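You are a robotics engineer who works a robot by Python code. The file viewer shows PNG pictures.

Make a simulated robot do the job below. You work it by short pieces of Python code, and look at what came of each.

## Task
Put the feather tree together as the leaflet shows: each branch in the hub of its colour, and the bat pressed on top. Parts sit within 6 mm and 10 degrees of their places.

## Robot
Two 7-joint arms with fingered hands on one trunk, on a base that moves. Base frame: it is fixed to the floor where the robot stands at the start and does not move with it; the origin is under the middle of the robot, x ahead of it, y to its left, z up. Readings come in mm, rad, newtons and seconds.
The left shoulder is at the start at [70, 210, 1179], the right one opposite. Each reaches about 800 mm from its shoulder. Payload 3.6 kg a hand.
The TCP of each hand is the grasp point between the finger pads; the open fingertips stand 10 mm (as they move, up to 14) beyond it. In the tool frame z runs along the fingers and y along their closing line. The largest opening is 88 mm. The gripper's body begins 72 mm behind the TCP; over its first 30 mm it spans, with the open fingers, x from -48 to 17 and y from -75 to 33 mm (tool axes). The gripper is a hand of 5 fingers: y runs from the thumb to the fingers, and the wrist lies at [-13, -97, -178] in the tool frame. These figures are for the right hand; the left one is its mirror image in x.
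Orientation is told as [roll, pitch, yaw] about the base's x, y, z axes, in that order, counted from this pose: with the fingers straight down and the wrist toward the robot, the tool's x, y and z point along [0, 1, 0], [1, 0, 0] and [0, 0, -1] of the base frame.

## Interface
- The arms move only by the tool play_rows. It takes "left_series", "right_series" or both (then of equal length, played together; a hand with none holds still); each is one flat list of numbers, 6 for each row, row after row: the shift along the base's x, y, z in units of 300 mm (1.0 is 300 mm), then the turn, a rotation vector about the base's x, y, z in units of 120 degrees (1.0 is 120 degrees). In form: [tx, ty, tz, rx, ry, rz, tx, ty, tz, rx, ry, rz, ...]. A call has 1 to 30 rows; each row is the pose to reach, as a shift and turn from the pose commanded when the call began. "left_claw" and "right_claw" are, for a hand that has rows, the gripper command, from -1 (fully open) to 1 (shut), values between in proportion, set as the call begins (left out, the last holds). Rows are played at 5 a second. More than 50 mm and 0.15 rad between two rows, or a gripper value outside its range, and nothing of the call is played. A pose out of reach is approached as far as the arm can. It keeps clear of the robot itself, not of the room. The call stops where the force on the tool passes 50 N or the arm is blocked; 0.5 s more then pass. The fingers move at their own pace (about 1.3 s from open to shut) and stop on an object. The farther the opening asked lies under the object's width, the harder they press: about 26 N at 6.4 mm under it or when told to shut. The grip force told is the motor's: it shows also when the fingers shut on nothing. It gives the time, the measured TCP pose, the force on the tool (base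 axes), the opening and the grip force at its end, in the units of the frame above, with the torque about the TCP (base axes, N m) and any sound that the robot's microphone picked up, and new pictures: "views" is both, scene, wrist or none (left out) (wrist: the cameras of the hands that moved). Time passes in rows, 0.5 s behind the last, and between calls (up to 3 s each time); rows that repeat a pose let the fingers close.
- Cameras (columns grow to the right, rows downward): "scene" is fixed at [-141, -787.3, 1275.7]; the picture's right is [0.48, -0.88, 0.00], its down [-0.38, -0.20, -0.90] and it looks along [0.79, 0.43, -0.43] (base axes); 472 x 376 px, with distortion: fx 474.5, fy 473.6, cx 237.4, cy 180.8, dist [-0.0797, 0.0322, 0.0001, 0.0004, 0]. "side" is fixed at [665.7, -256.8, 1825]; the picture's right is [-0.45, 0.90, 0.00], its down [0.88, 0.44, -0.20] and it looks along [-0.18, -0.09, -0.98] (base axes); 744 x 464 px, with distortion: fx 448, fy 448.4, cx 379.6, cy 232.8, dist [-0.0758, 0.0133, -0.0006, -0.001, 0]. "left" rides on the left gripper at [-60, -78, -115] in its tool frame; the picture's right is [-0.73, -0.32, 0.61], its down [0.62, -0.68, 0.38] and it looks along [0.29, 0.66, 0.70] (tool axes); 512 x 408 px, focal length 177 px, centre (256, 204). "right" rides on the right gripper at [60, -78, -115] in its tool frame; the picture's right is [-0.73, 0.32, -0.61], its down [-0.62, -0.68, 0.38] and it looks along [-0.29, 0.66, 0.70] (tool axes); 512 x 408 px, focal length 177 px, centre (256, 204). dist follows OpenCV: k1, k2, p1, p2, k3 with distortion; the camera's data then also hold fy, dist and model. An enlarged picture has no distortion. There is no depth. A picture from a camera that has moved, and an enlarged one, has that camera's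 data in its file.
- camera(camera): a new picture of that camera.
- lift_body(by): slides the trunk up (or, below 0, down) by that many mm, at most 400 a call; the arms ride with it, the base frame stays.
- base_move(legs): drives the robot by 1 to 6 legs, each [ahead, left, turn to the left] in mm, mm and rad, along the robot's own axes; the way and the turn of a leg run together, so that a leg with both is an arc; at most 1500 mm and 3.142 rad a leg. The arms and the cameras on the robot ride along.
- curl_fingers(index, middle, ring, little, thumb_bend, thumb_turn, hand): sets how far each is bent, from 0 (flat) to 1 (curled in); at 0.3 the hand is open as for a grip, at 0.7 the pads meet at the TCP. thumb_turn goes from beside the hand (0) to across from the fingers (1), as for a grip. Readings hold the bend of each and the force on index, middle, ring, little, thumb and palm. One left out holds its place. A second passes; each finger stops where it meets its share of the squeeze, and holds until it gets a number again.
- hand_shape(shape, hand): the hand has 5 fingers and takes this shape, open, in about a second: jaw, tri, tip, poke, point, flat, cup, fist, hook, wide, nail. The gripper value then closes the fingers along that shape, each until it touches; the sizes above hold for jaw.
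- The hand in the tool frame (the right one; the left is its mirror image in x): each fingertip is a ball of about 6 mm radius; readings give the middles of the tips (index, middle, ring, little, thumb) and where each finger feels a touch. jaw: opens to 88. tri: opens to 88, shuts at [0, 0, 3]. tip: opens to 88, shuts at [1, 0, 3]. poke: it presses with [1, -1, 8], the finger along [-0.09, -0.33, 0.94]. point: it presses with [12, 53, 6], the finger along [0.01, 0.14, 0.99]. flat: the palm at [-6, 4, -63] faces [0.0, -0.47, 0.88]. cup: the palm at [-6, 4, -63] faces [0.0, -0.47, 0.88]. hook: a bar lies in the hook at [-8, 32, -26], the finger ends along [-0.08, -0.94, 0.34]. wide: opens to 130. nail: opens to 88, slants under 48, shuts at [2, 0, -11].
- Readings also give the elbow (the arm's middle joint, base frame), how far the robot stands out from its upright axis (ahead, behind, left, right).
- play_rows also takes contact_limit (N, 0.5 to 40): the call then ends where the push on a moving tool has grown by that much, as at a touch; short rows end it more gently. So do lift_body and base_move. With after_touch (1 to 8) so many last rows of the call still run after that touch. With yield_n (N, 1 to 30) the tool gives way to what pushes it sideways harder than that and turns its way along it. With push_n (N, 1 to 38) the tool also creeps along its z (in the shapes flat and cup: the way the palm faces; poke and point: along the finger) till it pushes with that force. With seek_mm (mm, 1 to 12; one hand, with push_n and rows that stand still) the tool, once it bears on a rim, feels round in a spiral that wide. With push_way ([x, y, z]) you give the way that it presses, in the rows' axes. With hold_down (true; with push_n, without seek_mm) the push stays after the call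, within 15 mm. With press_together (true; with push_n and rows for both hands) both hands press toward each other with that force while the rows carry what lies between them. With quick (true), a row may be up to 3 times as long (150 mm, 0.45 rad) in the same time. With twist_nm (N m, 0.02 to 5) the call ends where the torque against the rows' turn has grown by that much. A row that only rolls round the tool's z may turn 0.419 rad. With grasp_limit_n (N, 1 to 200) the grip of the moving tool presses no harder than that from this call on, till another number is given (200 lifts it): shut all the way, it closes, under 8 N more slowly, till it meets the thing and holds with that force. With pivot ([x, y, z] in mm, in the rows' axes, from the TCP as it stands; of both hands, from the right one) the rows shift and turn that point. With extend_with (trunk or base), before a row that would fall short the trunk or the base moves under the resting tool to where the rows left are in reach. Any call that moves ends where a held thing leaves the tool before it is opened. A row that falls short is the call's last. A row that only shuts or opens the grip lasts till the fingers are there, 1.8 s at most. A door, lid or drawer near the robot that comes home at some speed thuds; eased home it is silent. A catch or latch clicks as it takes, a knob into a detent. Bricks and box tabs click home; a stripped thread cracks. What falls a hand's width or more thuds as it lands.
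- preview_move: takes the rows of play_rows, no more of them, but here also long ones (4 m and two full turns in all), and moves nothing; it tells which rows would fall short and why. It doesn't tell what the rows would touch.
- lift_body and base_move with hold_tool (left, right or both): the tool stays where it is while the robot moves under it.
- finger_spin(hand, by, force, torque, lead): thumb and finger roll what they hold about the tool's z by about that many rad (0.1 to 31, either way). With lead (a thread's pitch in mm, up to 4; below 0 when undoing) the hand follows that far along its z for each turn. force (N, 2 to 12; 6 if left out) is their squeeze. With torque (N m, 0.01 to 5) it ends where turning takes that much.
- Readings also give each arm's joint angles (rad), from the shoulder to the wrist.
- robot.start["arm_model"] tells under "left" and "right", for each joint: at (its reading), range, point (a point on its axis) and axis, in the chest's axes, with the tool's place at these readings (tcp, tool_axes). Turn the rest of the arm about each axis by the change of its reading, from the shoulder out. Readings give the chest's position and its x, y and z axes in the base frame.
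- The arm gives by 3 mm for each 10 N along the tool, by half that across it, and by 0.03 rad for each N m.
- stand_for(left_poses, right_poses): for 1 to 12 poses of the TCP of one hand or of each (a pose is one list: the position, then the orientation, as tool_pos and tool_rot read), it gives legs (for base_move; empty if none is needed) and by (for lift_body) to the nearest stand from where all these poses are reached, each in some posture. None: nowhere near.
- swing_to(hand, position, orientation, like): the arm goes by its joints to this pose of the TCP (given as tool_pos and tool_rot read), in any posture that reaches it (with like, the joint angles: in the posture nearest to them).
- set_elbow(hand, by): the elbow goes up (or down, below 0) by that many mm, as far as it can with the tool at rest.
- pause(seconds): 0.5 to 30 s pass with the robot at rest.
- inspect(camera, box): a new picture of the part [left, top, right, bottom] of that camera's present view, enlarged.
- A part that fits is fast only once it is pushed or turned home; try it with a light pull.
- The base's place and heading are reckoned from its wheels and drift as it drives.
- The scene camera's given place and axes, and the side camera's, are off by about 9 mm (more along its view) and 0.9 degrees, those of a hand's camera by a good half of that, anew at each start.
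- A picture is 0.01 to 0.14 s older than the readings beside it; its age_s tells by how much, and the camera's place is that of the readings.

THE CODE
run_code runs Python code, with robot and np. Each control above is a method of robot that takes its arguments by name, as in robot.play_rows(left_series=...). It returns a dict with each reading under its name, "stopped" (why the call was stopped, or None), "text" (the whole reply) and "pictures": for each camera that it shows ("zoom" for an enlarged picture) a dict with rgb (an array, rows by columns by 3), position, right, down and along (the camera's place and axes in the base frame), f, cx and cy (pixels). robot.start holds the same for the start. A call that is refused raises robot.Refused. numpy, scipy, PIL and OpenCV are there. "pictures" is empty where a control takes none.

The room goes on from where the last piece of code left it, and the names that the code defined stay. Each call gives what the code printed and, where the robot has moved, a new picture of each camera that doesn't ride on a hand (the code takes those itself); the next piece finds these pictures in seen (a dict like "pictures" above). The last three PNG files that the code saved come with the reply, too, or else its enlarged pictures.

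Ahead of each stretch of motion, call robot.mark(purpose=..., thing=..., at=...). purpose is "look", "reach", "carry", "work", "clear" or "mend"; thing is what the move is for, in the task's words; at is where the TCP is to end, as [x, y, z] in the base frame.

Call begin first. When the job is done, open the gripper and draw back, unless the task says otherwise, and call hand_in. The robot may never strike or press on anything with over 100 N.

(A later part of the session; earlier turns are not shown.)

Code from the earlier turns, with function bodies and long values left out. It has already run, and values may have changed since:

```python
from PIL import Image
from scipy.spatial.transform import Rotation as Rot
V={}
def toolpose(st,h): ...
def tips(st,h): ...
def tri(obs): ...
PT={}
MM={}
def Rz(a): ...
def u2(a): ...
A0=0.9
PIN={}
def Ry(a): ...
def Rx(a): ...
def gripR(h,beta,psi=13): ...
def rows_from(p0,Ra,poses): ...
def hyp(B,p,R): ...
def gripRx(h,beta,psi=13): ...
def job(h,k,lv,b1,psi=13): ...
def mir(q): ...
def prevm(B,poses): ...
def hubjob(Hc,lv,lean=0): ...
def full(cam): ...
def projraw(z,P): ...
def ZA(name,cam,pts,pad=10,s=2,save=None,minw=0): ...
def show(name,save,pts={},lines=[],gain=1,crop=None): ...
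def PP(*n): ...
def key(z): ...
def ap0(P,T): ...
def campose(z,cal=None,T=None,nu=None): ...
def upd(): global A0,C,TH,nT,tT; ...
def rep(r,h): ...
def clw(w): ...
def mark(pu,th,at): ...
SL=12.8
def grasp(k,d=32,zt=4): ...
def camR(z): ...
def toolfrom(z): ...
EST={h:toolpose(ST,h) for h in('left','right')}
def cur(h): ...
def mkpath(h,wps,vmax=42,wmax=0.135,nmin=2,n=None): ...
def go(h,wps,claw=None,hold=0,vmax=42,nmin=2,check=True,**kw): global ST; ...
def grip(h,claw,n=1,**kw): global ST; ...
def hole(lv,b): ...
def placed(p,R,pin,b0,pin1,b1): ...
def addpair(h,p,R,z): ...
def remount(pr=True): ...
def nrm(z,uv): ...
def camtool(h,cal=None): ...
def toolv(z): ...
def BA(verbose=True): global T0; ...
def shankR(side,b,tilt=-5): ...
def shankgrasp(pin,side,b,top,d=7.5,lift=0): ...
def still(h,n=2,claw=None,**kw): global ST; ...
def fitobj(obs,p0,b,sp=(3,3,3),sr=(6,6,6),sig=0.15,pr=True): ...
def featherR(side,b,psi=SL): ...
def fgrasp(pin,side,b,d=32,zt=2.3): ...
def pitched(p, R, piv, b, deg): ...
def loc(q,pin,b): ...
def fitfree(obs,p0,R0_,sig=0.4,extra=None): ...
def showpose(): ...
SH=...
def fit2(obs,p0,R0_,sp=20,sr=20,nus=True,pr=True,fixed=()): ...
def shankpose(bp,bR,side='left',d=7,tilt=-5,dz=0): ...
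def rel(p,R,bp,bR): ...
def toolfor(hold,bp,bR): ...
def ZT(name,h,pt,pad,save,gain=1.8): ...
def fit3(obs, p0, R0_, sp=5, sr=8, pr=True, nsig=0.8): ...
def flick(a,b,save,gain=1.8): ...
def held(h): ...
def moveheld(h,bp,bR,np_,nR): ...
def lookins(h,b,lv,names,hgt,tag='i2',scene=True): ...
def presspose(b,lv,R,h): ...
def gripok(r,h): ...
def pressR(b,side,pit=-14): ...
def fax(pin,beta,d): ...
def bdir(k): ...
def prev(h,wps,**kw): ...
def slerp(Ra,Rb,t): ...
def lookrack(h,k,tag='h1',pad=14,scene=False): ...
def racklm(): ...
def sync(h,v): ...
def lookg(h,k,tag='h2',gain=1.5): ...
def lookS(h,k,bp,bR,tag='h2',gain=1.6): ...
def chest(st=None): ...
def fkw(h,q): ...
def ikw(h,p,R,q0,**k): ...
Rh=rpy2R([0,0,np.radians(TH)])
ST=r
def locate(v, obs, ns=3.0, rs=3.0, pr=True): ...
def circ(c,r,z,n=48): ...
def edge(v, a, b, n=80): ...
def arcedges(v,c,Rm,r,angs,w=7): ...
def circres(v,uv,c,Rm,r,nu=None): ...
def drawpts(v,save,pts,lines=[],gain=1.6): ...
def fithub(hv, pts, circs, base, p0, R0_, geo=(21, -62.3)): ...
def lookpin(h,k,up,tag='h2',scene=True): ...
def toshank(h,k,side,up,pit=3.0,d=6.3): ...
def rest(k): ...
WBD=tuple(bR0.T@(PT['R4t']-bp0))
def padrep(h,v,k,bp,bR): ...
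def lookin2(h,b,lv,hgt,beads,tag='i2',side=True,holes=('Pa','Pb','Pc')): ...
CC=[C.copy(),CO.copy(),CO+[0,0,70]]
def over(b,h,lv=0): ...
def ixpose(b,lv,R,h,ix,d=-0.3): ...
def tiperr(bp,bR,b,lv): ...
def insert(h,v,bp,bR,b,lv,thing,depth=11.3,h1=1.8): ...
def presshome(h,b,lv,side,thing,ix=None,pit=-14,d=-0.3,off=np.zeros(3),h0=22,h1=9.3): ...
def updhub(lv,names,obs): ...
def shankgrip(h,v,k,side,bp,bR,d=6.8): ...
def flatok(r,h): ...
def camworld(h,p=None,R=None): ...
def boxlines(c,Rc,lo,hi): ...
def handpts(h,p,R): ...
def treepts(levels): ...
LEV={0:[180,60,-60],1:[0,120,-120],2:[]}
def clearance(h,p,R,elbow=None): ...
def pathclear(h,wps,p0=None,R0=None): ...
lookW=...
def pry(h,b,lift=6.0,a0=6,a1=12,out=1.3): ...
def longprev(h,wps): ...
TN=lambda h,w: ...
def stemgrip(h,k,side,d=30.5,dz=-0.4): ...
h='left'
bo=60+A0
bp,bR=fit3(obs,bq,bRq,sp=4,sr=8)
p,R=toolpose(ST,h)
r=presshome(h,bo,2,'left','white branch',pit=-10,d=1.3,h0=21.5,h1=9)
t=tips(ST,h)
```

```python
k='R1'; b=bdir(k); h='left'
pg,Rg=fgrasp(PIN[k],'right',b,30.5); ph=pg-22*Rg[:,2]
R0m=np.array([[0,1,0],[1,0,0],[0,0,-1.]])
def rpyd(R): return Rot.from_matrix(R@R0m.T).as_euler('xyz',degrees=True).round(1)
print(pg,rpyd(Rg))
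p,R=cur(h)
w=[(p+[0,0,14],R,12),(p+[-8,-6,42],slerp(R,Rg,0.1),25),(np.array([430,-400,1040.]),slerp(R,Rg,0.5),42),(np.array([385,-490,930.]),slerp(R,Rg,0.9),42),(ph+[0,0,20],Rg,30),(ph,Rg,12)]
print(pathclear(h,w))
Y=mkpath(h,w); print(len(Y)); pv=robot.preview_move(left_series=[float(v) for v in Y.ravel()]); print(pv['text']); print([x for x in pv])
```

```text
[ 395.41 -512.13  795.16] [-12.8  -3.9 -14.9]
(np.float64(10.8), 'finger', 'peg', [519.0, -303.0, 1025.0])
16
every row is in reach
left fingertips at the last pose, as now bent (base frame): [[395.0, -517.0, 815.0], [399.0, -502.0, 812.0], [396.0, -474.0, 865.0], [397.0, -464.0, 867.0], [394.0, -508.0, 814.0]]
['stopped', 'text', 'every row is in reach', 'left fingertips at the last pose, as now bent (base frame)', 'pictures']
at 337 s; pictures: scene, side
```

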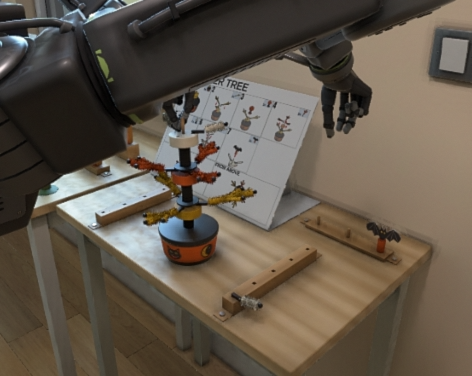

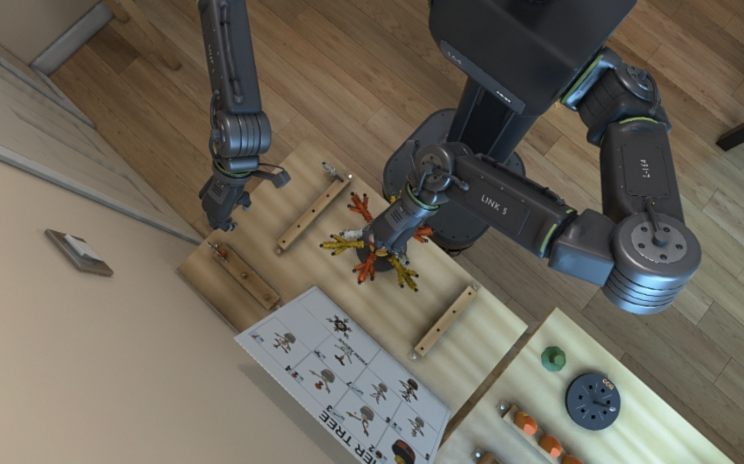

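```python
q0=np.array(ST['left_joint angles']); print(MM['left']['lim'].round(2).tolist())
print(fkw('left',q0)[2].round(0))
def sim(h,w,q0,null=0.15):
    p0,R0=cur(h); Y=mkpath(h,w,vmax=20); q=q0.copy(); out=[]
    for y in Y:
        p=p0+300*y[:3]; R=Rot.from_rotvec(y[3:]*np.radians(120)).as_matrix()@R0
        q,e,mg=ikw(h,p,R,q,it=12,null=null); el=fkw(h,q)[2][3]
        out.append((clearance(h,p,R,el),p.round(0),el.round(0),round(mg,2),round(e,4),q.round(2)))
    return out
w2=w+[(pg,Rg,12)]
for nl in(0.0,0.15):
    o=sim('left',w2,q0,nl); print(nl)
    for x in o[::3]+[o[-1]]: print(x)
# all elbow solutions at pick
rng=np.random.default_rng(0); S=[]
for i in range(80):
    q,e,mg=ikw('left',pg,Rg,q0+rng.normal(0,0.5,7),null=0.0)
    if e<1e-3: el=fkw('left',q)[2][3]; S.append((el[2].round(0),el.round(0).tolist(),clearance('left',pg,Rg,el),round(mg,2)))
for s in sorted(S)[::5]: print(s)
```

```text
[[-1.15, 2.97], [-0.4, 2.57], [-2.57, 2.57], [0.03, 2.51], [-2.86, 2.86], [-1.41, 1.41], [-3.0, 3.0]]
[[ 170. -127. 1174.]
 [ 188.  -62. 1174.]
 [ 266.  -34. 1214.]
 [ 460.    3. 1302.]
 [ 463.  -89. 1270.]
 [ 414. -263. 1189.]
 [ 449. -274. 1148.]]
0.0
((np.float64(10.8), 'finger', 'peg'), array([ 519., -303., 1025.]), array([ 459.,    3., 1306.]), np.float64(0.18), np.float64(0.0), array([ 2.11,  0.54, -2.04,  2.27,  1.06, -1.24,  1.56]))
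((np.float64(31.5), 'finger', 'peg'), array([ 487., -332., 1058.]), array([ 453.,  -17., 1325.]), np.float64(0.14), np.float64(0.0), array([ 2.16,  0.47, -1.93,  2.27,  1.19, -1.28,  1.68]))
((np.float64(70.9), 'finger', 'L1_-120'), array([ 413., -429., 1020.]), array([ 456., -136., 1306.]), np.float64(0.05), np.float64(0.0), array([ 2.04,  0.09, -1.86,  2.17,  1.13, -1.37,  2.12]))
((np.float64(50.7), 'palm', 'L1_-120'), array([ 385., -492.,  922.]), array([ 448., -216., 1232.]), np.float64(0.06), np.float64(0.0), array([ 1.81, -0.17, -2.01,  1.96,  0.89, -1.35,  2.39]))
((np.float64(64.8), 'palm', 'L1_-120'), array([ 395., -507.,  838.]), array([ 443., -235., 1171.]), np.float64(0.15), np.float64(0.0), array([ 1.62, -0.25, -2.18,  1.78,  0.71, -1.26,  2.48]))
((np.float64(73.7), 'forearm', 'hub2'), array([ 395., -509.,  804.]), array([ 437., -241., 1147.]), np.float64(0.12), np.float64(0.0), array([ 1.54, -0.28, -2.24,  1.7 ,  0.66, -1.23,  2.5 ]))
((np.float64(71.1), 'forearm', 'hub2'), array([ 395., -512.,  795.]), array([ 434., -244., 1140.]), np.float64(0.11), np.float64(0.0), array([ 1.52, -0.29, -2.26,  1.66,  0.65, -1.22,  2.5 ]))
0.15
((np.float64(10.8), 'finger', 'peg'), array([ 519., -303., 1025.]), array([ 454.,   -1., 1316.]), np.float64(0.22), np.float64(0.0001), array([ 2.16,  0.52, -2.09,  2.27,  1.07, -1.2 ,  1.58]))
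((np.float64(31.5), 'finger', 'peg'), array([ 487., -332., 1058.]), array([ 435.,  -25., 1355.]), np.float64(0.24), np.float64(0.0001), array([ 2.29,  0.42, -2.05,  2.27,  1.22, -1.16,  1.73]))
((np.float64(70.9), 'finger', 'L1_-120'), array([ 413., -429., 1020.]), array([ 419., -149., 1358.]), np.float64(0.27), np.float64(0.0001), array([ 2.26,  0.01, -2.  ,  2.17,  1.21, -1.15,  2.22]))
((np.float64(50.7), 'palm', 'L1_-120'), array([ 385., -492.,  922.]), array([ 428., -231., 1268.]), np.float64(0.16), np.float64(0.0), array([ 1.95, -0.24, -2.09,  1.96,  0.96, -1.22,  2.49]))
((np.float64(64.8), 'palm', 'L1_-120'), array([ 395., -507.,  838.]), array([ 446., -230., 1163.]), np.float64(0.13), np.float64(0.0), array([ 1.59, -0.23, -2.15,  1.78,  0.69, -1.29,  2.45]))
((np.float64(59.9), 'forearm', 'hub2'), array([ 395., -509.,  804.]), array([ 446., -218., 1109.]), np.float64(0.09), np.float64(0.0), array([ 1.4 , -0.19, -2.12,  1.7 ,  0.56, -1.33,  2.36]))
((np.float64(54.6), 'forearm', 'hub2'), array([ 395., -512.,  795.]), array([ 443., -212., 1089.]), np.float64(0.07), np.float64(0.0), array([ 1.33, -0.17, -2.09,  1.66,  0.5 , -1.35,  2.3 ]))
(np.float64(898.0), [149.0, -194.0, 898.0], (np.float64(83.5), 'forearm', 'L0_180'), np.float64(0.01))
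(np.float64(1054.0), [440.0, -193.0, 1054.0], (np.float64(34.4), 'forearm', 'L1_120'), np.float64(0.0))
(np.float64(1061.0), [441.0, -196.0, 1061.0], (np.float64(38.1), 'forearm', 'L1_120'), np.float64(0.01))
(np.float64(1074.0), [443.0, -204.0, 1074.0], (np.float64(46.1), 'forearm', 'L1_120'), np.float64(0.04))
(np.float64(1084.0), [443.0, -209.0, 1084.0], (np.float64(52.4), 'forearm', 'L1_120'), np.float64(0.06))
(np.float64(1100.0), [443.0, -219.0, 1100.0], (np.float64(56.8), 'forearm', 'hub2'), np.float64(0.09))
(np.float64(1105.0), [442.0, -221.0, 1105.0], (np.float64(58.0), 'forearm', 'hub2'), np.float64(0.1))
(np.float64(1118.0), [440.0, -230.0, 1118.0], (np.float64(62.5), 'forearm', 'hub2'), np.float64(0.14))
(np.float64(1125.0), [438.0, -234.0, 1125.0], (np.float64(64.9), 'forearm', 'hub2'), np.float64(0.15))
(np.float64(1129.0), [437.0, -237.0, 1129.0], (np.float64(66.5), 'forearm', 'hub2'), np.float64(0.14))
(np.float64(1135.0), [435.0, -241.0, 1135.0], (np.float64(69.1), 'forearm', 'hub2'), np.float64(0.12))
(np.float64(1155.0), [427.0, -255.0, 1155.0], (np.float64(75.7), 'forearm', 'L1_-120'), np.float64(0.06))
(np.float64(1170.0), [418.0, -267.0, 1170.0], (np.float64(80.0), 'forearm', 'L1_-120'), np.float64(0.01))
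(np.float64(1173.0), [416.0, -269.0, 1173.0], (np.float64(80.9), 'forearm', 'L1_-120'), np.float64(0.0))
(np.float64(1173.0), [416.0, -269.0, 1173.0], (np.float64(80.9), 'forearm', 'L1_-120'), np.float64(0.0))
(np.float64(1173.0), [416.0, -269.0, 1173.0], (np.float64(80.9), 'forearm', 'L1_-120'), np.float64(0.0))
at 337 s; pictures: none, as the robot has not moved
```

```python
piv=pg+Rg@[0,0,2.8]
pb_,Rb_=pitched(pg,Rg,piv,b,12); pb_=pb_+[0,0,6]
bpx=PIN[k]+[0,0,11]+3*u2(b); 
poses=[(pg,Rg),(pb_,Rb_)]+[shankpose(bpx,Rz(b)@Ry(pt),'right',5.8,-4) for pt in(6,12)]
bo=180+A0
poses+=[shankpose(over(bo,hh,2),Rz(bo),'right',5.8,-4) for hh in(7,-12)]+[(ixpose(bo,2,pressR(bo,'right',-10),9,np.array([7,1.8,3.]),1.3),pressR(bo,'right',-10))]
for (pp,RR) in poses:
    best=[]
    for i in range(25):
        q,e,mg=ikw('left',pp,RR,q0+rng.normal(0,0.4,7),null=0.15)
        if e<1e-3: el=fkw('left',q)[2][3]; best.append((round(mg,2),el.round(0).tolist(),clearance('left',pp,RR,el),q.round(2).tolist()))
    print(pp,rpyd(RR),len(best),sorted(best)[-1] if best else None)
```

```text
[ 395.41 -512.13  795.16] [-12.8  -3.9 -14.9] 25 (np.float64(0.08), [443.0, -214.0, 1093.0], (np.float64(55.3), 'forearm', 'hub2'), [1.35, -0.18, -2.1, 1.66, 0.52, -1.34, 2.32])
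[ 395.25 -512.69  801.23] [ -0.8  -4.  -15.8] 25 (np.float64(0.03), [423.0, -254.0, 1124.0], (np.float64(74.8), 'forearm', 'hub2'), [1.45, -0.33, -2.15, 1.56, 0.77, -1.38, 2.21])
[ 401.15 -491.93  800.85] [  6.   -4.  -16.2] 25 (np.float64(0.02), [418.0, -264.0, 1142.0], (np.float64(84.8), 'forearm', 'hub2'), [1.52, -0.37, -2.21, 1.56, 0.89, -1.4, 2.18])
[ 401.12 -492.04  800.22] [ 12.   -3.9 -16.6] 0 None
[ 486.25 -326.49 1033.47] [  0.   -4.  -88.8] 25 (np.float64(0.41), [465.0, 72.0, 1176.0], (np.float64(18.1), 'finger', 'peg'), [1.57, 0.81, -1.46, 2.1, 1.61, -0.95, 0.02])
[ 486.25 -326.49 1014.47] [  0.   -4.  -88.8] 25 (np.float64(0.4), [465.0, 74.0, 1181.0], (np.float64(5.7), 'finger', 'hub2'), [1.61, 0.82, -1.57, 2.11, 1.59, -0.86, 0.01])
[ 484.31 -324.67 1017.62] [-10.   -3.9 -88.1] 25 (np.float64(0.5), [465.0, 71.0, 1201.0], (np.float64(7.2), 'finger', 'hub2'), [1.7, 0.81, -1.7, 2.01, 1.9, -0.81, -0.13])
at 337 s; pictures: none, as the robot has not moved
```

```python
def bestik(h,pp,RR,dz=0,n=12,q0=q0):
    best=[]
    for i in range(n):
        q,e,mg=ikw(h,pp-[0,0,dz],RR,q0+rng.normal(0,0.3,7),null=0.15)
        if e<1e-3: el=fkw(h,q)[2][3]+[0,0,dz]; best.append((round(float(mg),2),el.round(0).tolist(),float(clearance(h,pp,RR,el)[0]),q.round(2).tolist()))
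    return sorted(best)[-1] if best else None
for dz in(40,80,120,160):
    print('dz',dz)
    for (pp,RR) in poses: print('  ',rpyd(RR),bestik('left',pp,RR,dz,6))
# the bat with the right hand
for dz in(0,80,120):
    qr=np.array(ST['right_joint angles'])
    print(dz,bestik('right',np.array([685,-657,815.]),Rh,dz,6,qr),bestik('right',np.array([509,-326,1075.]),Rz(17)@Rh,dz,6,qr))
```

```text
dz 40
   [-12.8  -3.9 -14.9] (0.1, [431.0, -204.0, 1089.0], 58.9, [1.19, -0.16, -2.09, 1.56, 0.39, -1.32, 2.25])
   [ -0.8  -4.  -15.8] (0.02, [416.0, -243.0, 1114.0], 76.0, [1.27, -0.3, -2.14, 1.46, 0.62, -1.4, 2.14])
   [  6.   -4.  -16.2] (0.01, [414.0, -257.0, 1137.0], 85.3, [1.36, -0.35, -2.22, 1.46, 0.76, -1.41, 2.13])
   [ 12.   -3.9 -16.6] None
   [  0.   -4.  -88.8] (0.4, [465.0, 72.0, 1238.0], 18.1, [1.7, 0.81, -1.75, 2.11, 1.59, -0.73, 0.02])
   [  0.   -4.  -88.8] (0.41, [465.0, 73.0, 1205.0], 5.7, [1.54, 0.82, -1.64, 2.11, 1.5, -0.79, 0.02])
   [-10.   -3.9 -88.1] (0.51, [467.0, 69.0, 1229.0], 7.2, [1.66, 0.8, -1.78, 2.01, 1.85, -0.72, -0.16])
dz 80
   [-12.8  -3.9 -14.9] (0.14, [410.0, -192.0, 1085.0], 64.1, [1.02, -0.13, -2.03, 1.43, 0.25, -1.27, 2.17])
   [ -0.8  -4.  -15.8] (0.03, [398.0, -228.0, 1102.0], 84.1, [1.07, -0.26, -2.07, 1.33, 0.44, -1.39, 2.03])
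   [  6.   -4.  -16.2] (0.01, [402.0, -245.0, 1130.0], 86.7, [1.18, -0.32, -2.2, 1.34, 0.61, -1.41, 2.06])
   [ 12.   -3.9 -16.6] None
   [  0.   -4.  -88.8] (0.0, [449.0, -14.0, 1410.0], 18.1, [2.23, 0.44, -2.57, 2.1, -0.37, 0.06, 2.21])
   [  0.   -4.  -88.8] (0.0, [458.0, -18.0, 1396.0], 5.7, [2.18, 0.43, -2.57, 2.08, -0.55, 0.03, 2.36])
   [-10.   -3.9 -88.1] (0.53, [470.0, 62.0, 1262.0], 7.2, [1.65, 0.77, -1.89, 1.98, 1.82, -0.61, -0.2])
dz 120
   [-12.8  -3.9 -14.9] (0.22, [377.0, -179.0, 1081.0], 69.3, [0.82, -0.11, -1.91, 1.28, 0.07, -1.2, 2.05])
   [ -0.8  -4.  -15.8] (0.08, [371.0, -217.0, 1101.0], 93.2, [0.89, -0.25, -1.99, 1.18, 0.26, -1.33, 1.93])
   [  6.   -4.  -16.2] (0.02, [377.0, -224.0, 1113.0], 86.7, [0.94, -0.27, -2.06, 1.18, 0.36, -1.4, 1.91])
   [ 12.   -3.9 -16.6] (0.0, [366.0, -249.0, 1126.0], 90.9, [0.98, -0.37, -2.16, 1.08, 0.5, -1.41, 1.88])
   [  0.   -4.  -88.8] (0.45, [474.0, 51.0, 1320.0], 18.1, [1.74, 0.73, -2.07, 2.06, 1.43, -0.46, 0.09])
   [  0.   -4.  -88.8] (0.47, [469.0, 62.0, 1267.0], 5.7, [1.5, 0.77, -1.85, 2.04, 1.34, -0.59, 0.04])
   [-10.   -3.9 -88.1] (0.57, [472.0, 58.0, 1277.0], 7.2, [1.54, 0.76, -1.9, 1.94, 1.75, -0.57, -0.21])
dz 160
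   [-12.8  -3.9 -14.9] (0.26, [346.0, -180.0, 1097.0], 77.8, [0.69, -0.14, -1.85, 1.09, -0.05, -1.08, 2.01])
   [ -0.8  -4.  -15.8] (0.14, [336.0, -214.0, 1111.0], 97.0, [0.72, -0.27, -1.89, 0.98, 0.09, -1.22, 1.85])
   [  6.   -4.  -16.2] (0.11, [343.0, -219.0, 1119.0], 86.7, [0.77, -0.28, -1.97, 0.99, 0.18, -1.3, 1.82])
   [ 12.   -3.9 -16.6] (0.07, [319.0, -230.0, 1112.0], 90.9, [0.69, -0.34, -1.87, 0.87, 0.1, -1.35, 1.67])
   [  0.   -4.  -88.8] (0.22, [483.0, 14.0, 1383.0], 18.1, [1.83, 0.58, -2.34, 2.01, 1.23, -0.21, 0.33])
   [  0.   -4.  -88.8] (0.53, [469.0, 55.0, 1289.0], 5.7, [1.43, 0.75, -1.89, 1.98, 1.26, -0.52, 0.05])
   [-10.   -3.9 -88.1] (0.02, [486.0, -27.0, 1404.0], 7.2, [1.91, 0.43, -2.55, 1.88, 0.23, 0.15, 1.53])
0 (0.78, [315.0, -645.0, 1097.0], 131.9, [1.32, 0.45, -1.75, 0.82, 1.2, -0.63, 0.65]) (0.42, [291.0, -584.0, 1360.0], 45.8, [2.27, 0.27, -2.0, 2.02, 1.42, -1.0, 1.54])
80 None (0.45, [323.0, -577.0, 1401.0], 45.8, [2.12, 0.21, -2.1, 2.05, 1.15, -0.97, 1.74])
120 None (0.4, [340.0, -581.0, 1404.0], 45.8, [1.99, 0.21, -2.11, 2.04, 1.01, -1.01, 1.8])
at 337 s; pictures: none, as the robot has not moved
```

```python
for tilt in(-16,-10,-4,2,8):
    print('tilt',tilt)
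    for pt in(0,6,12):
        pp,RR=shankpose(bpx,Rz(b)@Ry(pt),'right',5.8,tilt); print('  ',pt,rpyd(RR),bestik('left',pp,RR,0,6))
print(robot.stand_for(left_poses=[list(pp)+list(np.radians(rpyd(RR))) for pp,RR in poses[:4]]) ['text'][:400])
```

```text
tilt -16
   0 [  0.  -16.  -15.8] None
   6 [  6.2 -15.9 -17.5] None
   12 [ 12.5 -15.6 -19.2] None
tilt -10
   0 [  0.  -10.  -15.8] (0.01, [418.0, -265.0, 1147.0], 86.0, [1.54, -0.38, -2.28, 1.65, 0.76, -1.41, 2.38])
   6 [  6.1  -9.9 -16.9] None
   12 [ 12.2  -9.8 -17.9] None
tilt -4
   0 [ -0.   -4.  -15.8] (0.04, [432.0, -246.0, 1136.0], 74.5, [1.5, -0.3, -2.19, 1.63, 0.78, -1.38, 2.25])
   6 [  6.   -4.  -16.2] (0.02, [418.0, -264.0, 1142.0], 84.7, [1.52, -0.37, -2.21, 1.56, 0.89, -1.4, 2.18])
   12 [ 12.   -3.9 -16.6] None
tilt 2
   0 [  0.    2.  -15.8] (0.12, [437.0, -239.0, 1140.0], 69.5, [1.51, -0.27, -2.15, 1.61, 0.88, -1.3, 2.17])
   6 [  6.    2.  -15.6] (0.07, [425.0, -256.0, 1143.0], 78.7, [1.52, -0.34, -2.17, 1.53, 0.98, -1.34, 2.09])
   12 [ 12.    2.  -15.4] (0.01, [413.0, -269.0, 1138.0], 83.6, [1.5, -0.39, -2.17, 1.45, 1.04, -1.41, 1.99])
tilt 8
   0 [  0.    8.  -15.8] (0.17, [443.0, -230.0, 1137.0], 61.8, [1.5, -0.23, -2.11, 1.58, 0.97, -1.25, 2.06])
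   6 [  6.1   8.  -15. ] (0.1, [430.0, -249.0, 1142.0], 71.3, [1.51, -0.31, -2.13, 1.49, 1.07, -1.3, 1.99])
   12 [ 12.1   7.8 -14.1] (0.02, [415.0, -268.0, 1144.0], 80.6, [1.52, -0.39, -2.16, 1.4, 1.16, -1.34, 1.91])
legs: [[0.0, -75.0, 0.0]]
by: 0.0
at 339 s; pictures: scene, side
```

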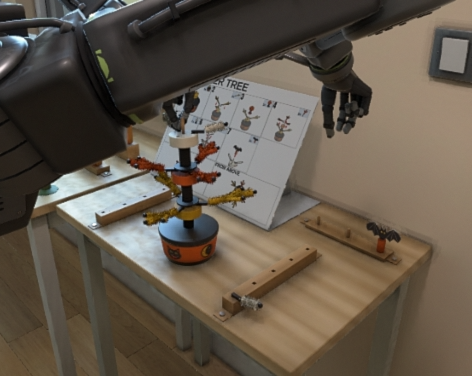

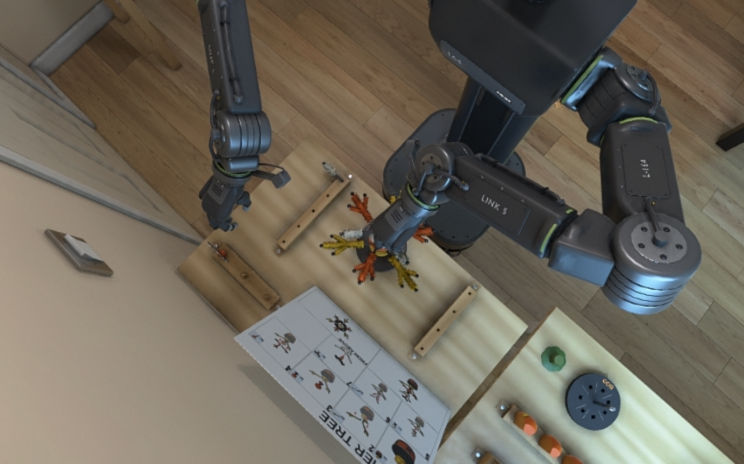

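```python
def featherR2(side,b,tilt): return gripR(side,b,SL)@Rx(tilt)
for tilt in(-4,2,6):
    Rg2=featherR2('right',b,tilt); pg2=fax(PIN[k],b,30.5)-2.3*Rg2[:,2]; piv=pg2+Rg2@[0,0,2.8]
    pb_,Rb_=pitched(pg2,Rg2,piv,b,12); pb_=pb_+[0,0,6]
    seq=[(w[2][0],w[2][1]),(w[3][0],w[3][1]),(pg2-22*Rg2[:,2],Rg2),(pg2,Rg2),(pb_,Rb_)]+[shankpose(bpx,Rz(b)@Ry(pt),'right',5.8,tilt) for pt in(3,6,9,12)]
    print(tilt); longprev('left',seq)
```

```text
-4
every row is in reach
2
every row is in reach
6
every row is in reach
at 341 s; pictures: scene, side
```

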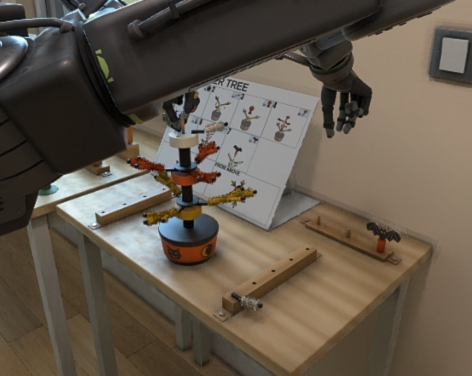

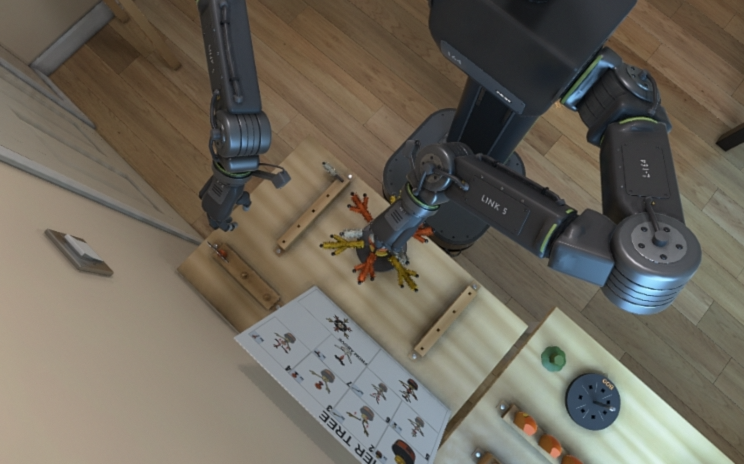

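```python
p,R=toolpose(ST,h); EST[h]=(p,cur(h)[1]); R=cur(h)[1]
w=[(p+[1,2,14],R,12),(p+[-6,-2,44],slerp(R,Rg,0.1),25),(np.array([430,-400,1040.]),slerp(R,Rg,0.5),42),(np.array([385,-490,930.]),slerp(R,Rg,0.9),42),(ph+[0,0,20],Rg,30),(ph,Rg,12)]
mark('reach','white branch',pg)
r=go(h,w,claw=clw(24)); print(r['left_elbow'],r['chest position'],clearance(h,*toolpose(r,h),np.array(r['left_elbow'])))
z=full('left'); 
for n in PT:
    if n[0]=='R' and n[2:] in('hi','t'): print(n,projraw(z,np.array([PT[n]])).round(0))
Image.fromarray(z['rgb']).resize((1024,816),Image.LANCZOS).save('a.png')
lookW()
```

```text
left t 345.3 pos [ 395.5 -508.4  815.8] rot [-12.8  -3.9 -14.7] F [0.2, -0.5, -0.2] Tq [-0.02, 0.0, -0.01] w 23.9 g 0.1 ff [0.0, 0.0, 0.1, 0.0, 0.0, 0.0] q [1.326, -0.12, -2.023, 1.738, 0.492, -1.408, 2.258]  
   > left joints allow a turn about the tool's z of: [3.491, -0.698]
   rows 17 reading-target [ 0.2 -1.4 -0.8] [ 0.05 -0.01  0.2 ]
[446.8, -201.5, 1091.0] [65.4, -248.5, 1176.8] (np.float64(58.9), 'forearm', 'hub2')
R1t [[300. 228.]]
R2t [[299. 175.]]
R3t [[298. 138.]]
R4t [[254. 150.]]
R5t [[258. 125.]]
R1hi [[249. 269.]]
R2hi [[239. 229.]]
R3hi [[231. 201.]]
R4hi [[226. 181.]]
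R5hi [[222. 165.]]
at 345 s; pictures: scene, side, a.png, b.png, c.png
```

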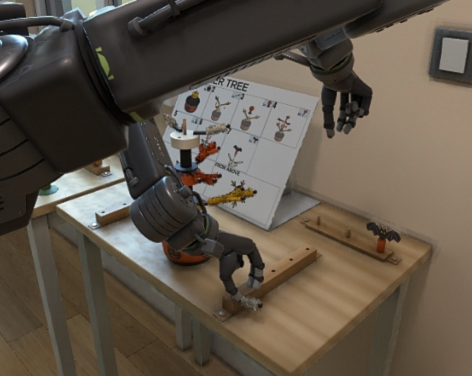

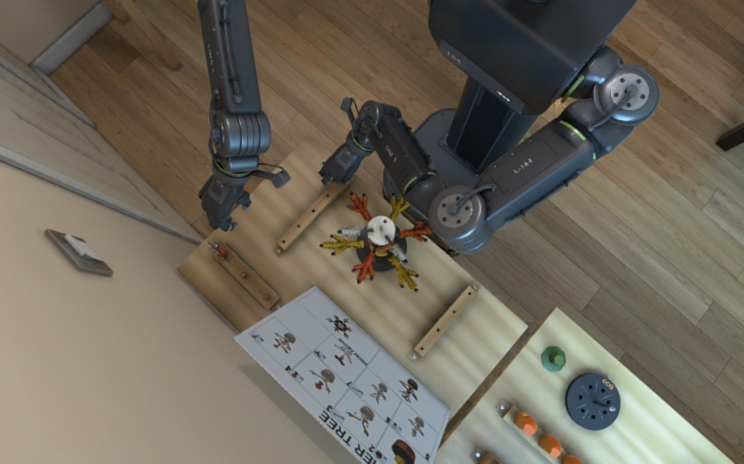

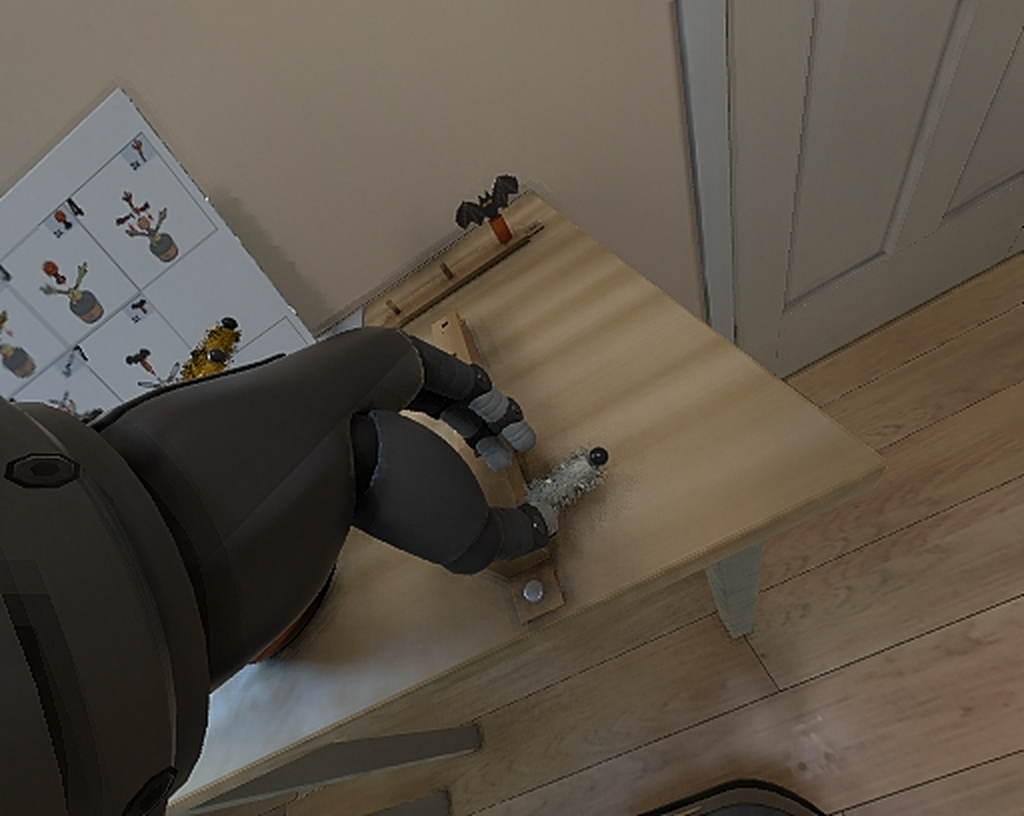

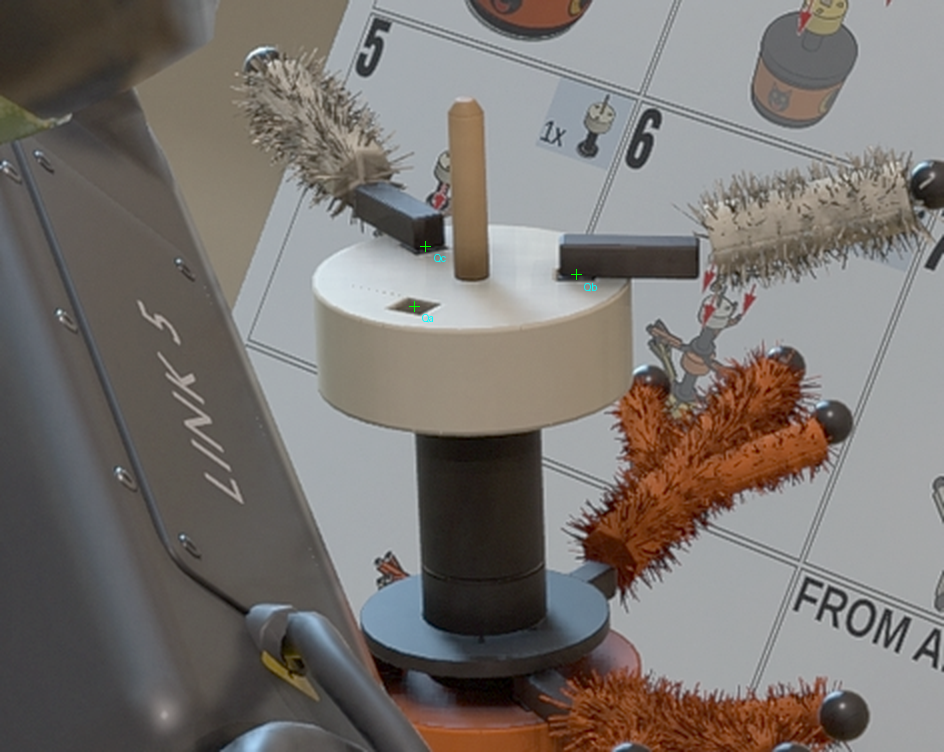

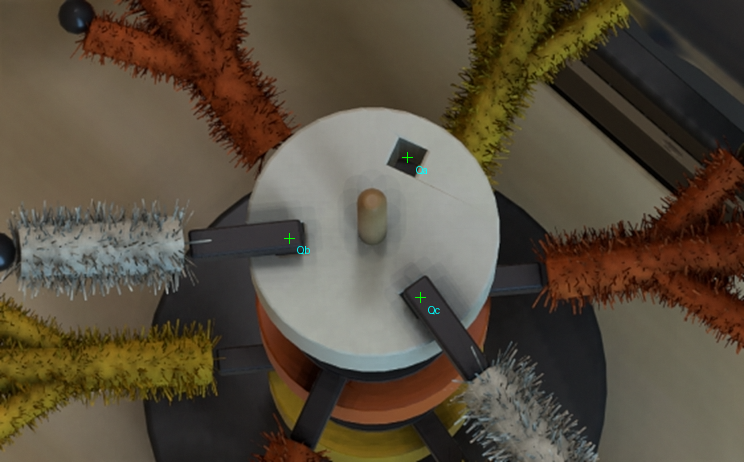

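```python
t=tips(ST,h); bp,bR=rest(k)
ZA('h1',h,[PT['R1t'],PT['R1hi'],PT['R2hi'],t[0],t[1],t[4]],14,2)
show('h1','a.png',{n:PT[n] for n in('R1t','R1hi','R1ho','R2hi','R2ho','R2hif','R2hof')}|{'g':fax(PIN[k],b,30.5),'B':bp+bR@WBD},gain=1.5)
ZA('h1s','scene',[t[0],t[1],t[4],PT['R1hi'],PT['R1t']],8,2)
show('h1s','b.png',{n:PT[n] for n in('R1t','R1hi','R1ho')}|{'I':t[0],'M':t[1],'T':t[4]}|{n:bp+bR@SH[n] for n in('tl','tr','fl','fr')},gain=1.5)
ZA('h1f',h,[PT['R5hi'],PT['R5hof'],np.array([685,-657,830.]),np.array([685,-657,760.])],14,2)
show('h1f','c.png',{n:PT[n] for n in('R5hi','R5ho','R5hif','R5hof')},gain=1.5)
print([n for n in PT])
```

```text
['R1t', 'R2t', 'R2n', 'R2f', 'R3t', 'R3n', 'R3f', 'R4t', 'R5t', 'R5n', 'R5f', 'bRn', 'bHr', 'L1t', 'L1n', 'L1f', 'L2t', 'L2n', 'L2f', 'L3t', 'L4t', 'L4n', 'L4f', 'bLn', 'Ya', 'Yb', 'Yc', 'Wa', 'Wb', 'Wc', 'Oa', 'Ob', 'Oc', 'bHl', 'LcFO', 'LcFI', 'R1hi', 'R1ho', 'R1hif', 'R1hof', 'R2hi', 'R2ho', 'R2hif', 'R2hof', 'R3hi', 'R3ho', 'R3hif', 'R3hof', 'R4hi', 'R4ho', 'R4hif', 'R4hof', 'R5hi', 'R5ho', 'R5hif', 'R5hof', 'L1hi', 'L1ho', 'L1hif', 'L1hof', 'L2hi', 'L2ho', 'L2hif', 'L2hof', 'L3hi', 'L3ho', 'L3hif', 'L3hof', 'L4hi', 'L4ho', 'L4hif', 'L4hof', 'L2t_0', 'L2f_0', 'L2n_0', 'L4t_0', 'L4f_0', 'L4n_0', 'L1hiX', 'L1hifX', 'LcNI', 'LcNO', 'Pa', 'Pb', 'Pc', 'Qa', 'Qb', 'Qc']
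at 345 s; pictures: a.png, b.png, c.png
```

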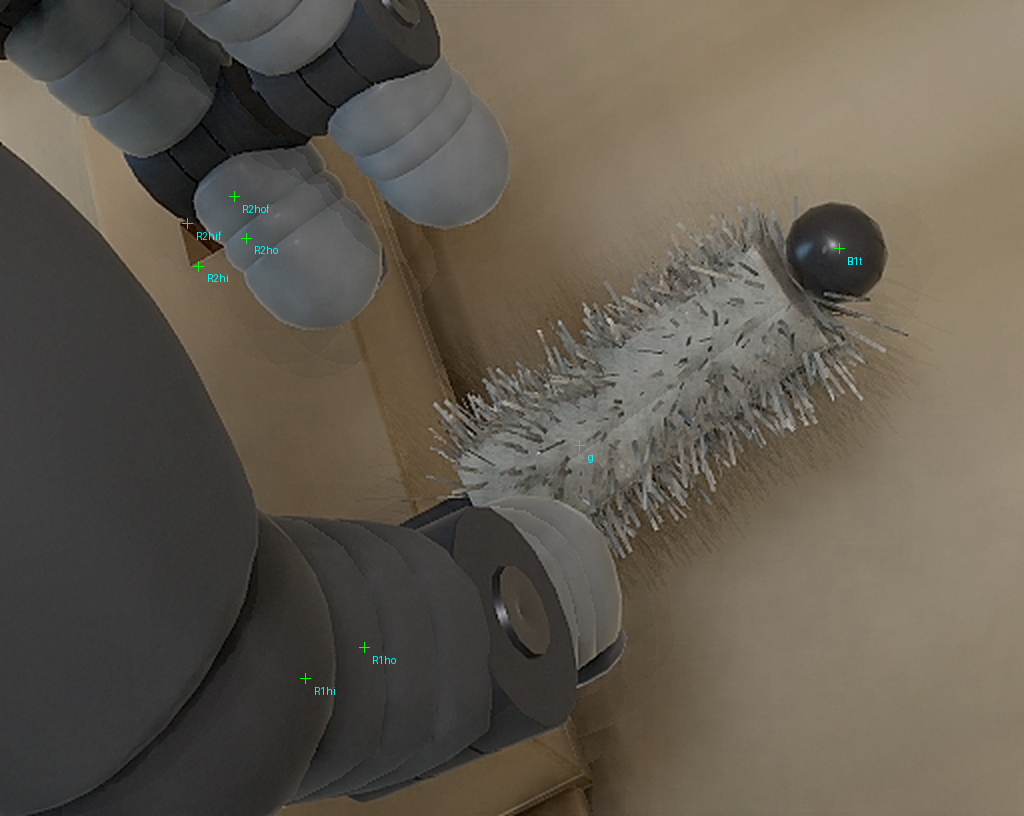

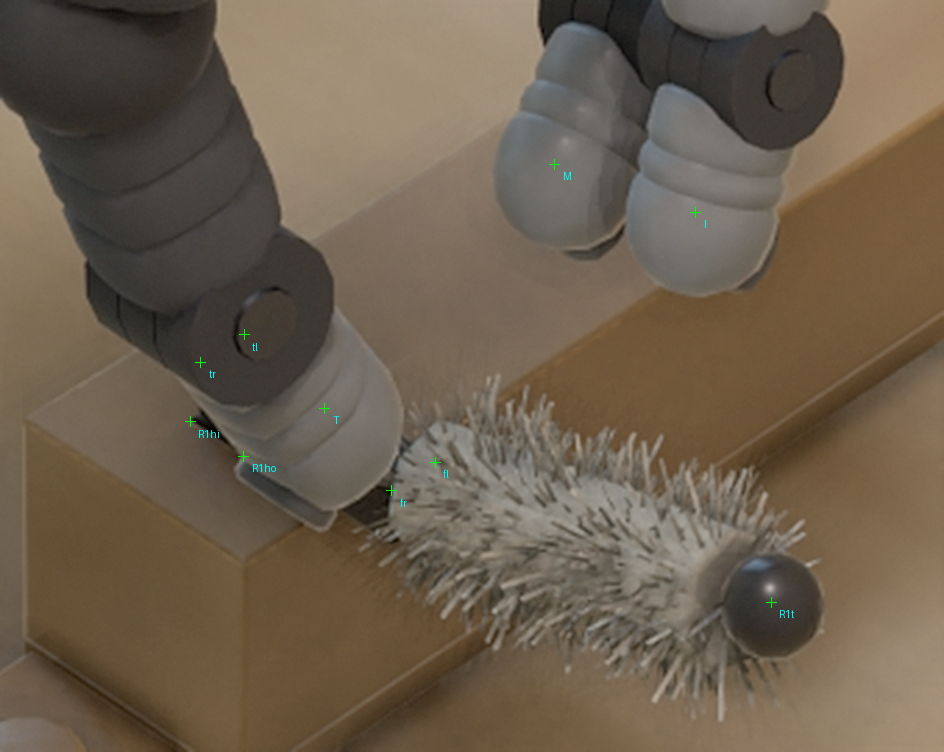

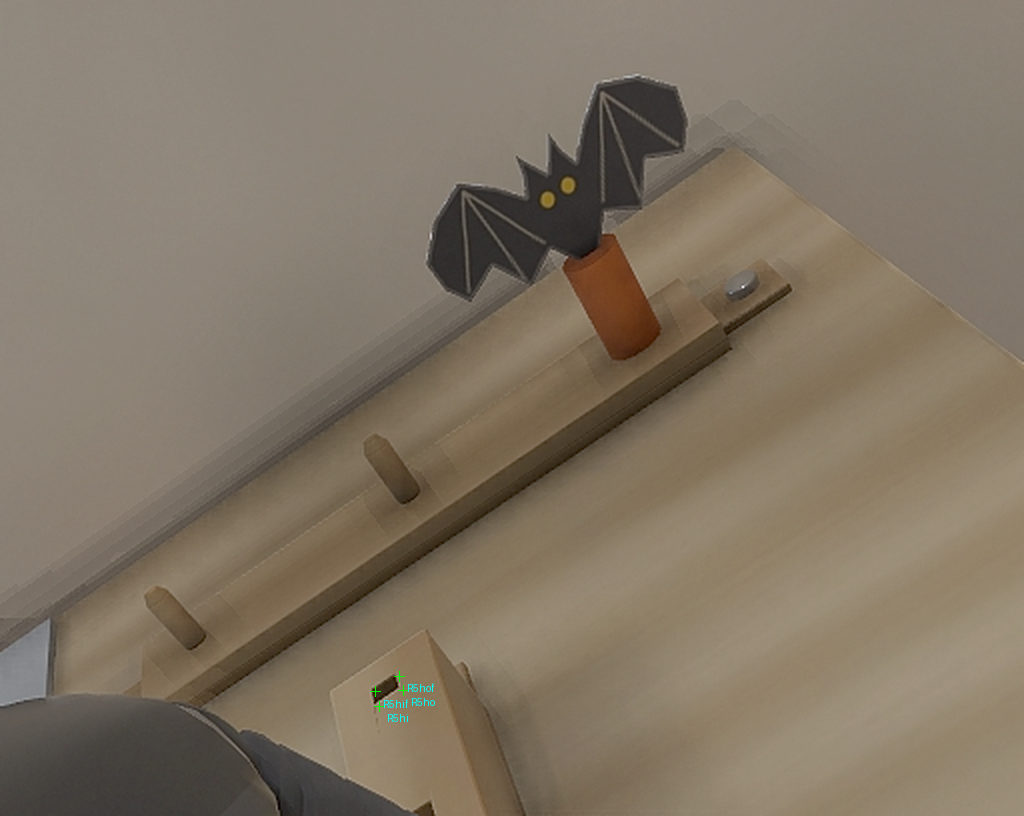

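```python
c5=np.mean([PT['R5'+n] for n in('hi','ho','hif','hof')],0)
locate('h1',[('R1t',(836,252)),('R2hi',(191,266)),('h1f',c5,(386,690))],ns=1.2,rs=1.5); sync(h,'h1')
print(cur(h)[0],ph)
ok=stemgrip(h,k,'right',d=30.5,dz=-0.4); print(ok, ST['left_elbow'])
```

```text
nu [ 0.5 -0.   0.9 -0.1  0.2 -0.6] res [-0.5 -0.6  0.7  0.7 -0.2 -0.1] tool [ 395.02 -508.22  814.73]
[ 395.02 -508.22  814.73] [ 395.26 -507.04  816.56]
left t 346.7 pos [ 395.  -512.6  797.8] rot [-12.8  -3.9 -14.7] F [-0.3, 0.3, -0.7] Tq [-0.03, 0.0, 0.02] w 19.1 g 0.0 ff [0.0, 0.0, 0.1, 0.0, 0.1, 0.0] q [1.21, -0.105, -1.979, 1.676, 0.401, -1.412, 2.182]  
   > left joints allow a turn about the tool's z of: [3.491, -0.698]
   rows 5 reading-target [-0.4 -0.5  3. ] [ 0.05 -0.01  0.2 ]
landed [ 0.52 -0.78  1.97]
left t 347.9 pos [ 396.1 -511.8  793.4] rot [-12.8  -3.9 -14.7] F [-0.5, 0.3, 0.3] Tq [0.0, -0.01, -0.03] w 19.1 g 0.1 ff [0.0, 0.0, 0.0, 0.0, 0.0, 0.0] q [1.203, -0.103, -1.984, 1.67, 0.394, -1.408, 2.182]  
   > left joints allow a turn about the tool's z of: [3.491, -0.698]
   rows 2 reading-target [ 0.7  0.3 -1.4] [ 0.05 -0.01  0.2 ]
left t 349.2 pos [ 396.1 -511.8  793.4] rot [-12.8  -3.9 -14.7] F [0.0, 0.0, -0.1] Tq [-0.01, -0.04, -0.02] w 8.9 g 12.2 ff [4.0, 3.9, 0.0, 0.0, 8.1, 0.1] q [1.203, -0.103, -1.984, 1.67, 0.394, -1.408, 2.182]  
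   > left joints allow a turn about the tool's z of: [3.491, -0.698]
   tips [[-7.0, 10.5, 3.3], [6.5, 10.2, 2.4], [20.8, -5.9, -50.0], [30.3, -6.8, -55.6], [-1.2, -7.4, 1.5]] touch [[-6.5, 6.2, 0.7], [6.2, 6.0, 0.0], None, None, [0.0, -3.1, -0.3]] meanF [-0.22, -0.03, 0.07]
touch-tip z [-2.6, -2.4, -1.8]
False [437.9, -192.2, 1059.0]
at 349 s; pictures: scene, side
```

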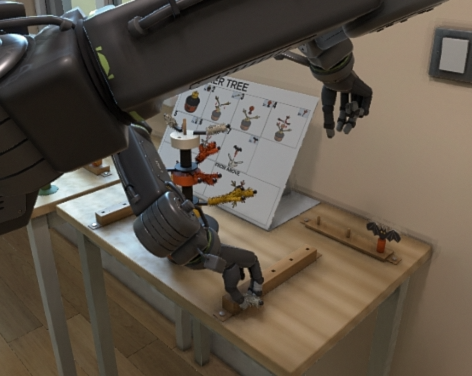

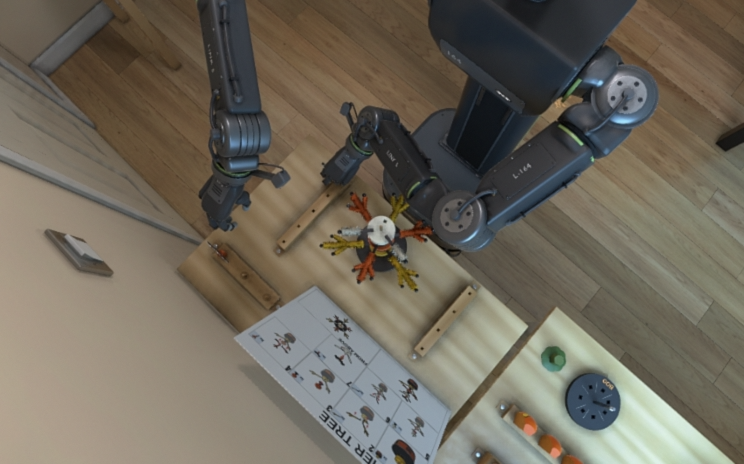

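```python
print(clearance(h,*toolpose(ST,h),np.array(ST['left_elbow'])))
def lookR1(tag,up=0,bpR=None):
    t=tips(ST,h); bp,bR=rest('R1'); bp=bp+[0,0,up]
    if bpR: bp,bR=bpR
    ZA(tag,h,[bp+bR@WBD,PT['R1hi'],PT['R2hi'],t[0],t[1],t[4],PT['bRn']],12,2)
    show(tag,'a.png',{n:PT[n] for n in('R1hi','R2hi','R2ho','R2hif','R2hof','bRn')}|{'B':bp+bR@WBD},gain=1.5)
    ZA(tag+'s','scene',[t[0],t[1],t[4],PT['R1hi'],bp+bR@WBD,bp+[0,0,4]],7,2)
    show(tag+'s','b.png',{n:PT[n] for n in('R1hi','R1ho')}|{'B':bp+bR@WBD}|{n:bp+bR@SH[n] for n in('tl','tr','fl','fr')},gain=1.5)
lookR1('h2')
```

```text
(np.float64(37.6), 'forearm', 'L1_120')
at 349 s; pictures: a.png, b.png
```

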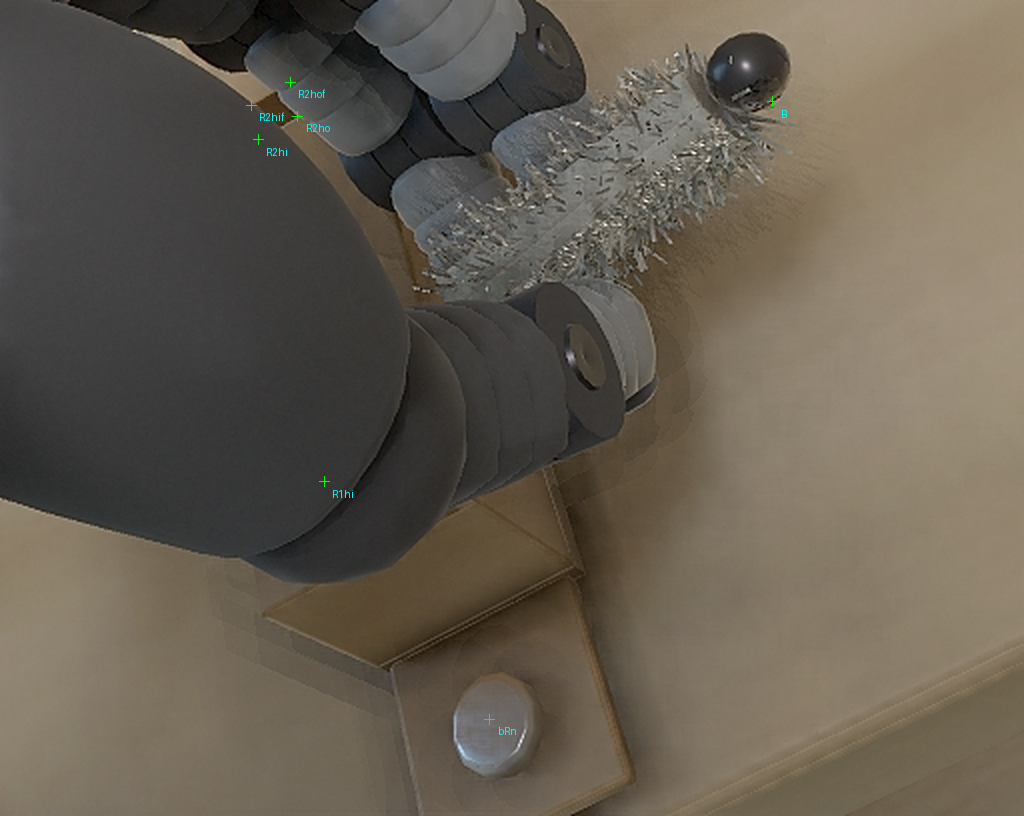

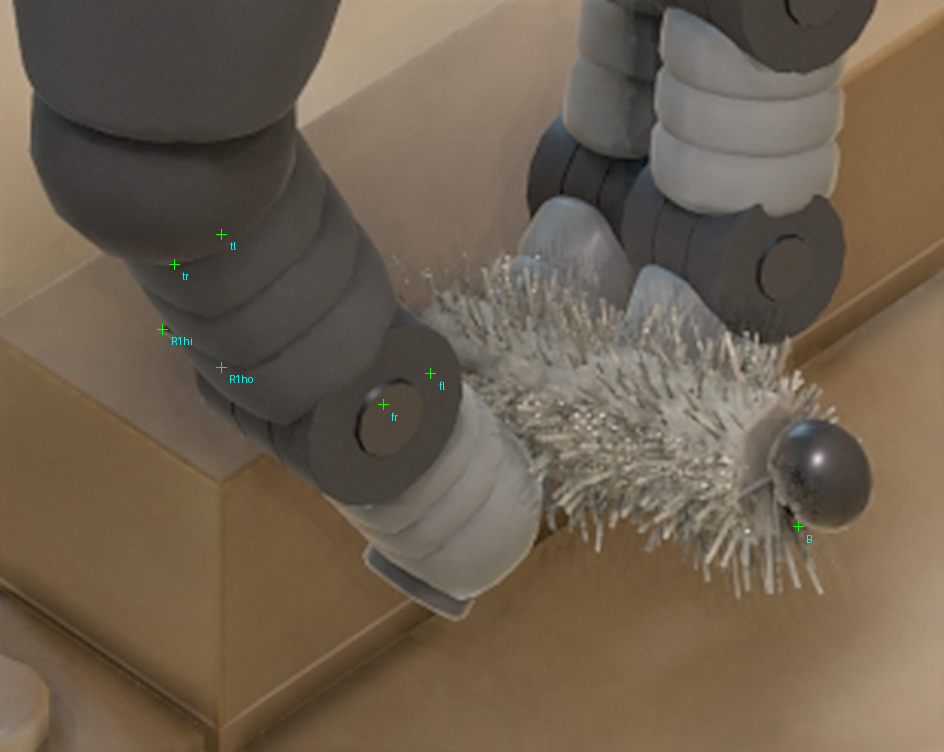

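```python
locate('h2',[('bRn',(490,723)),('R2hif',(251,104))],ns=1.0,rs=1.2)
B=tri([('h2',(749,73)),('h2s',(821,474))]); print(B, loc(B,PIN[k]+[0,0,.3],b), loc(PT['R1t'],PIN[k]+[0,0,.3],b))
p,R=toolv(V['h2']); tt=p+np.array(ST[h+'_fingertips'])@R.T
for i in(0,1,4): print(loc(tt[i],PIN[k]+[0,0,.3],b))
print(loc(fax(PIN[k],b,30.5),PIN[k]+[0,0,.3],b))
```

```text
nu [-0.1  0.1  0.9 -0.1 -0.1 -0.2] res [ 0.2 -0.5 -0.2  0.5] tool [ 395.18 -511.71  792.08]
[ 390.73 -539.69  803.1 ] [57.78  2.84 14.42] [58.5  0.  12. ]
[37.03 10.21  2.46]
[23.67  9.83  0.31]
[31.27 -7.78  1.71]
[30.5   0.    4.24]
at 349 s; pictures: none, as the robot has not moved
```

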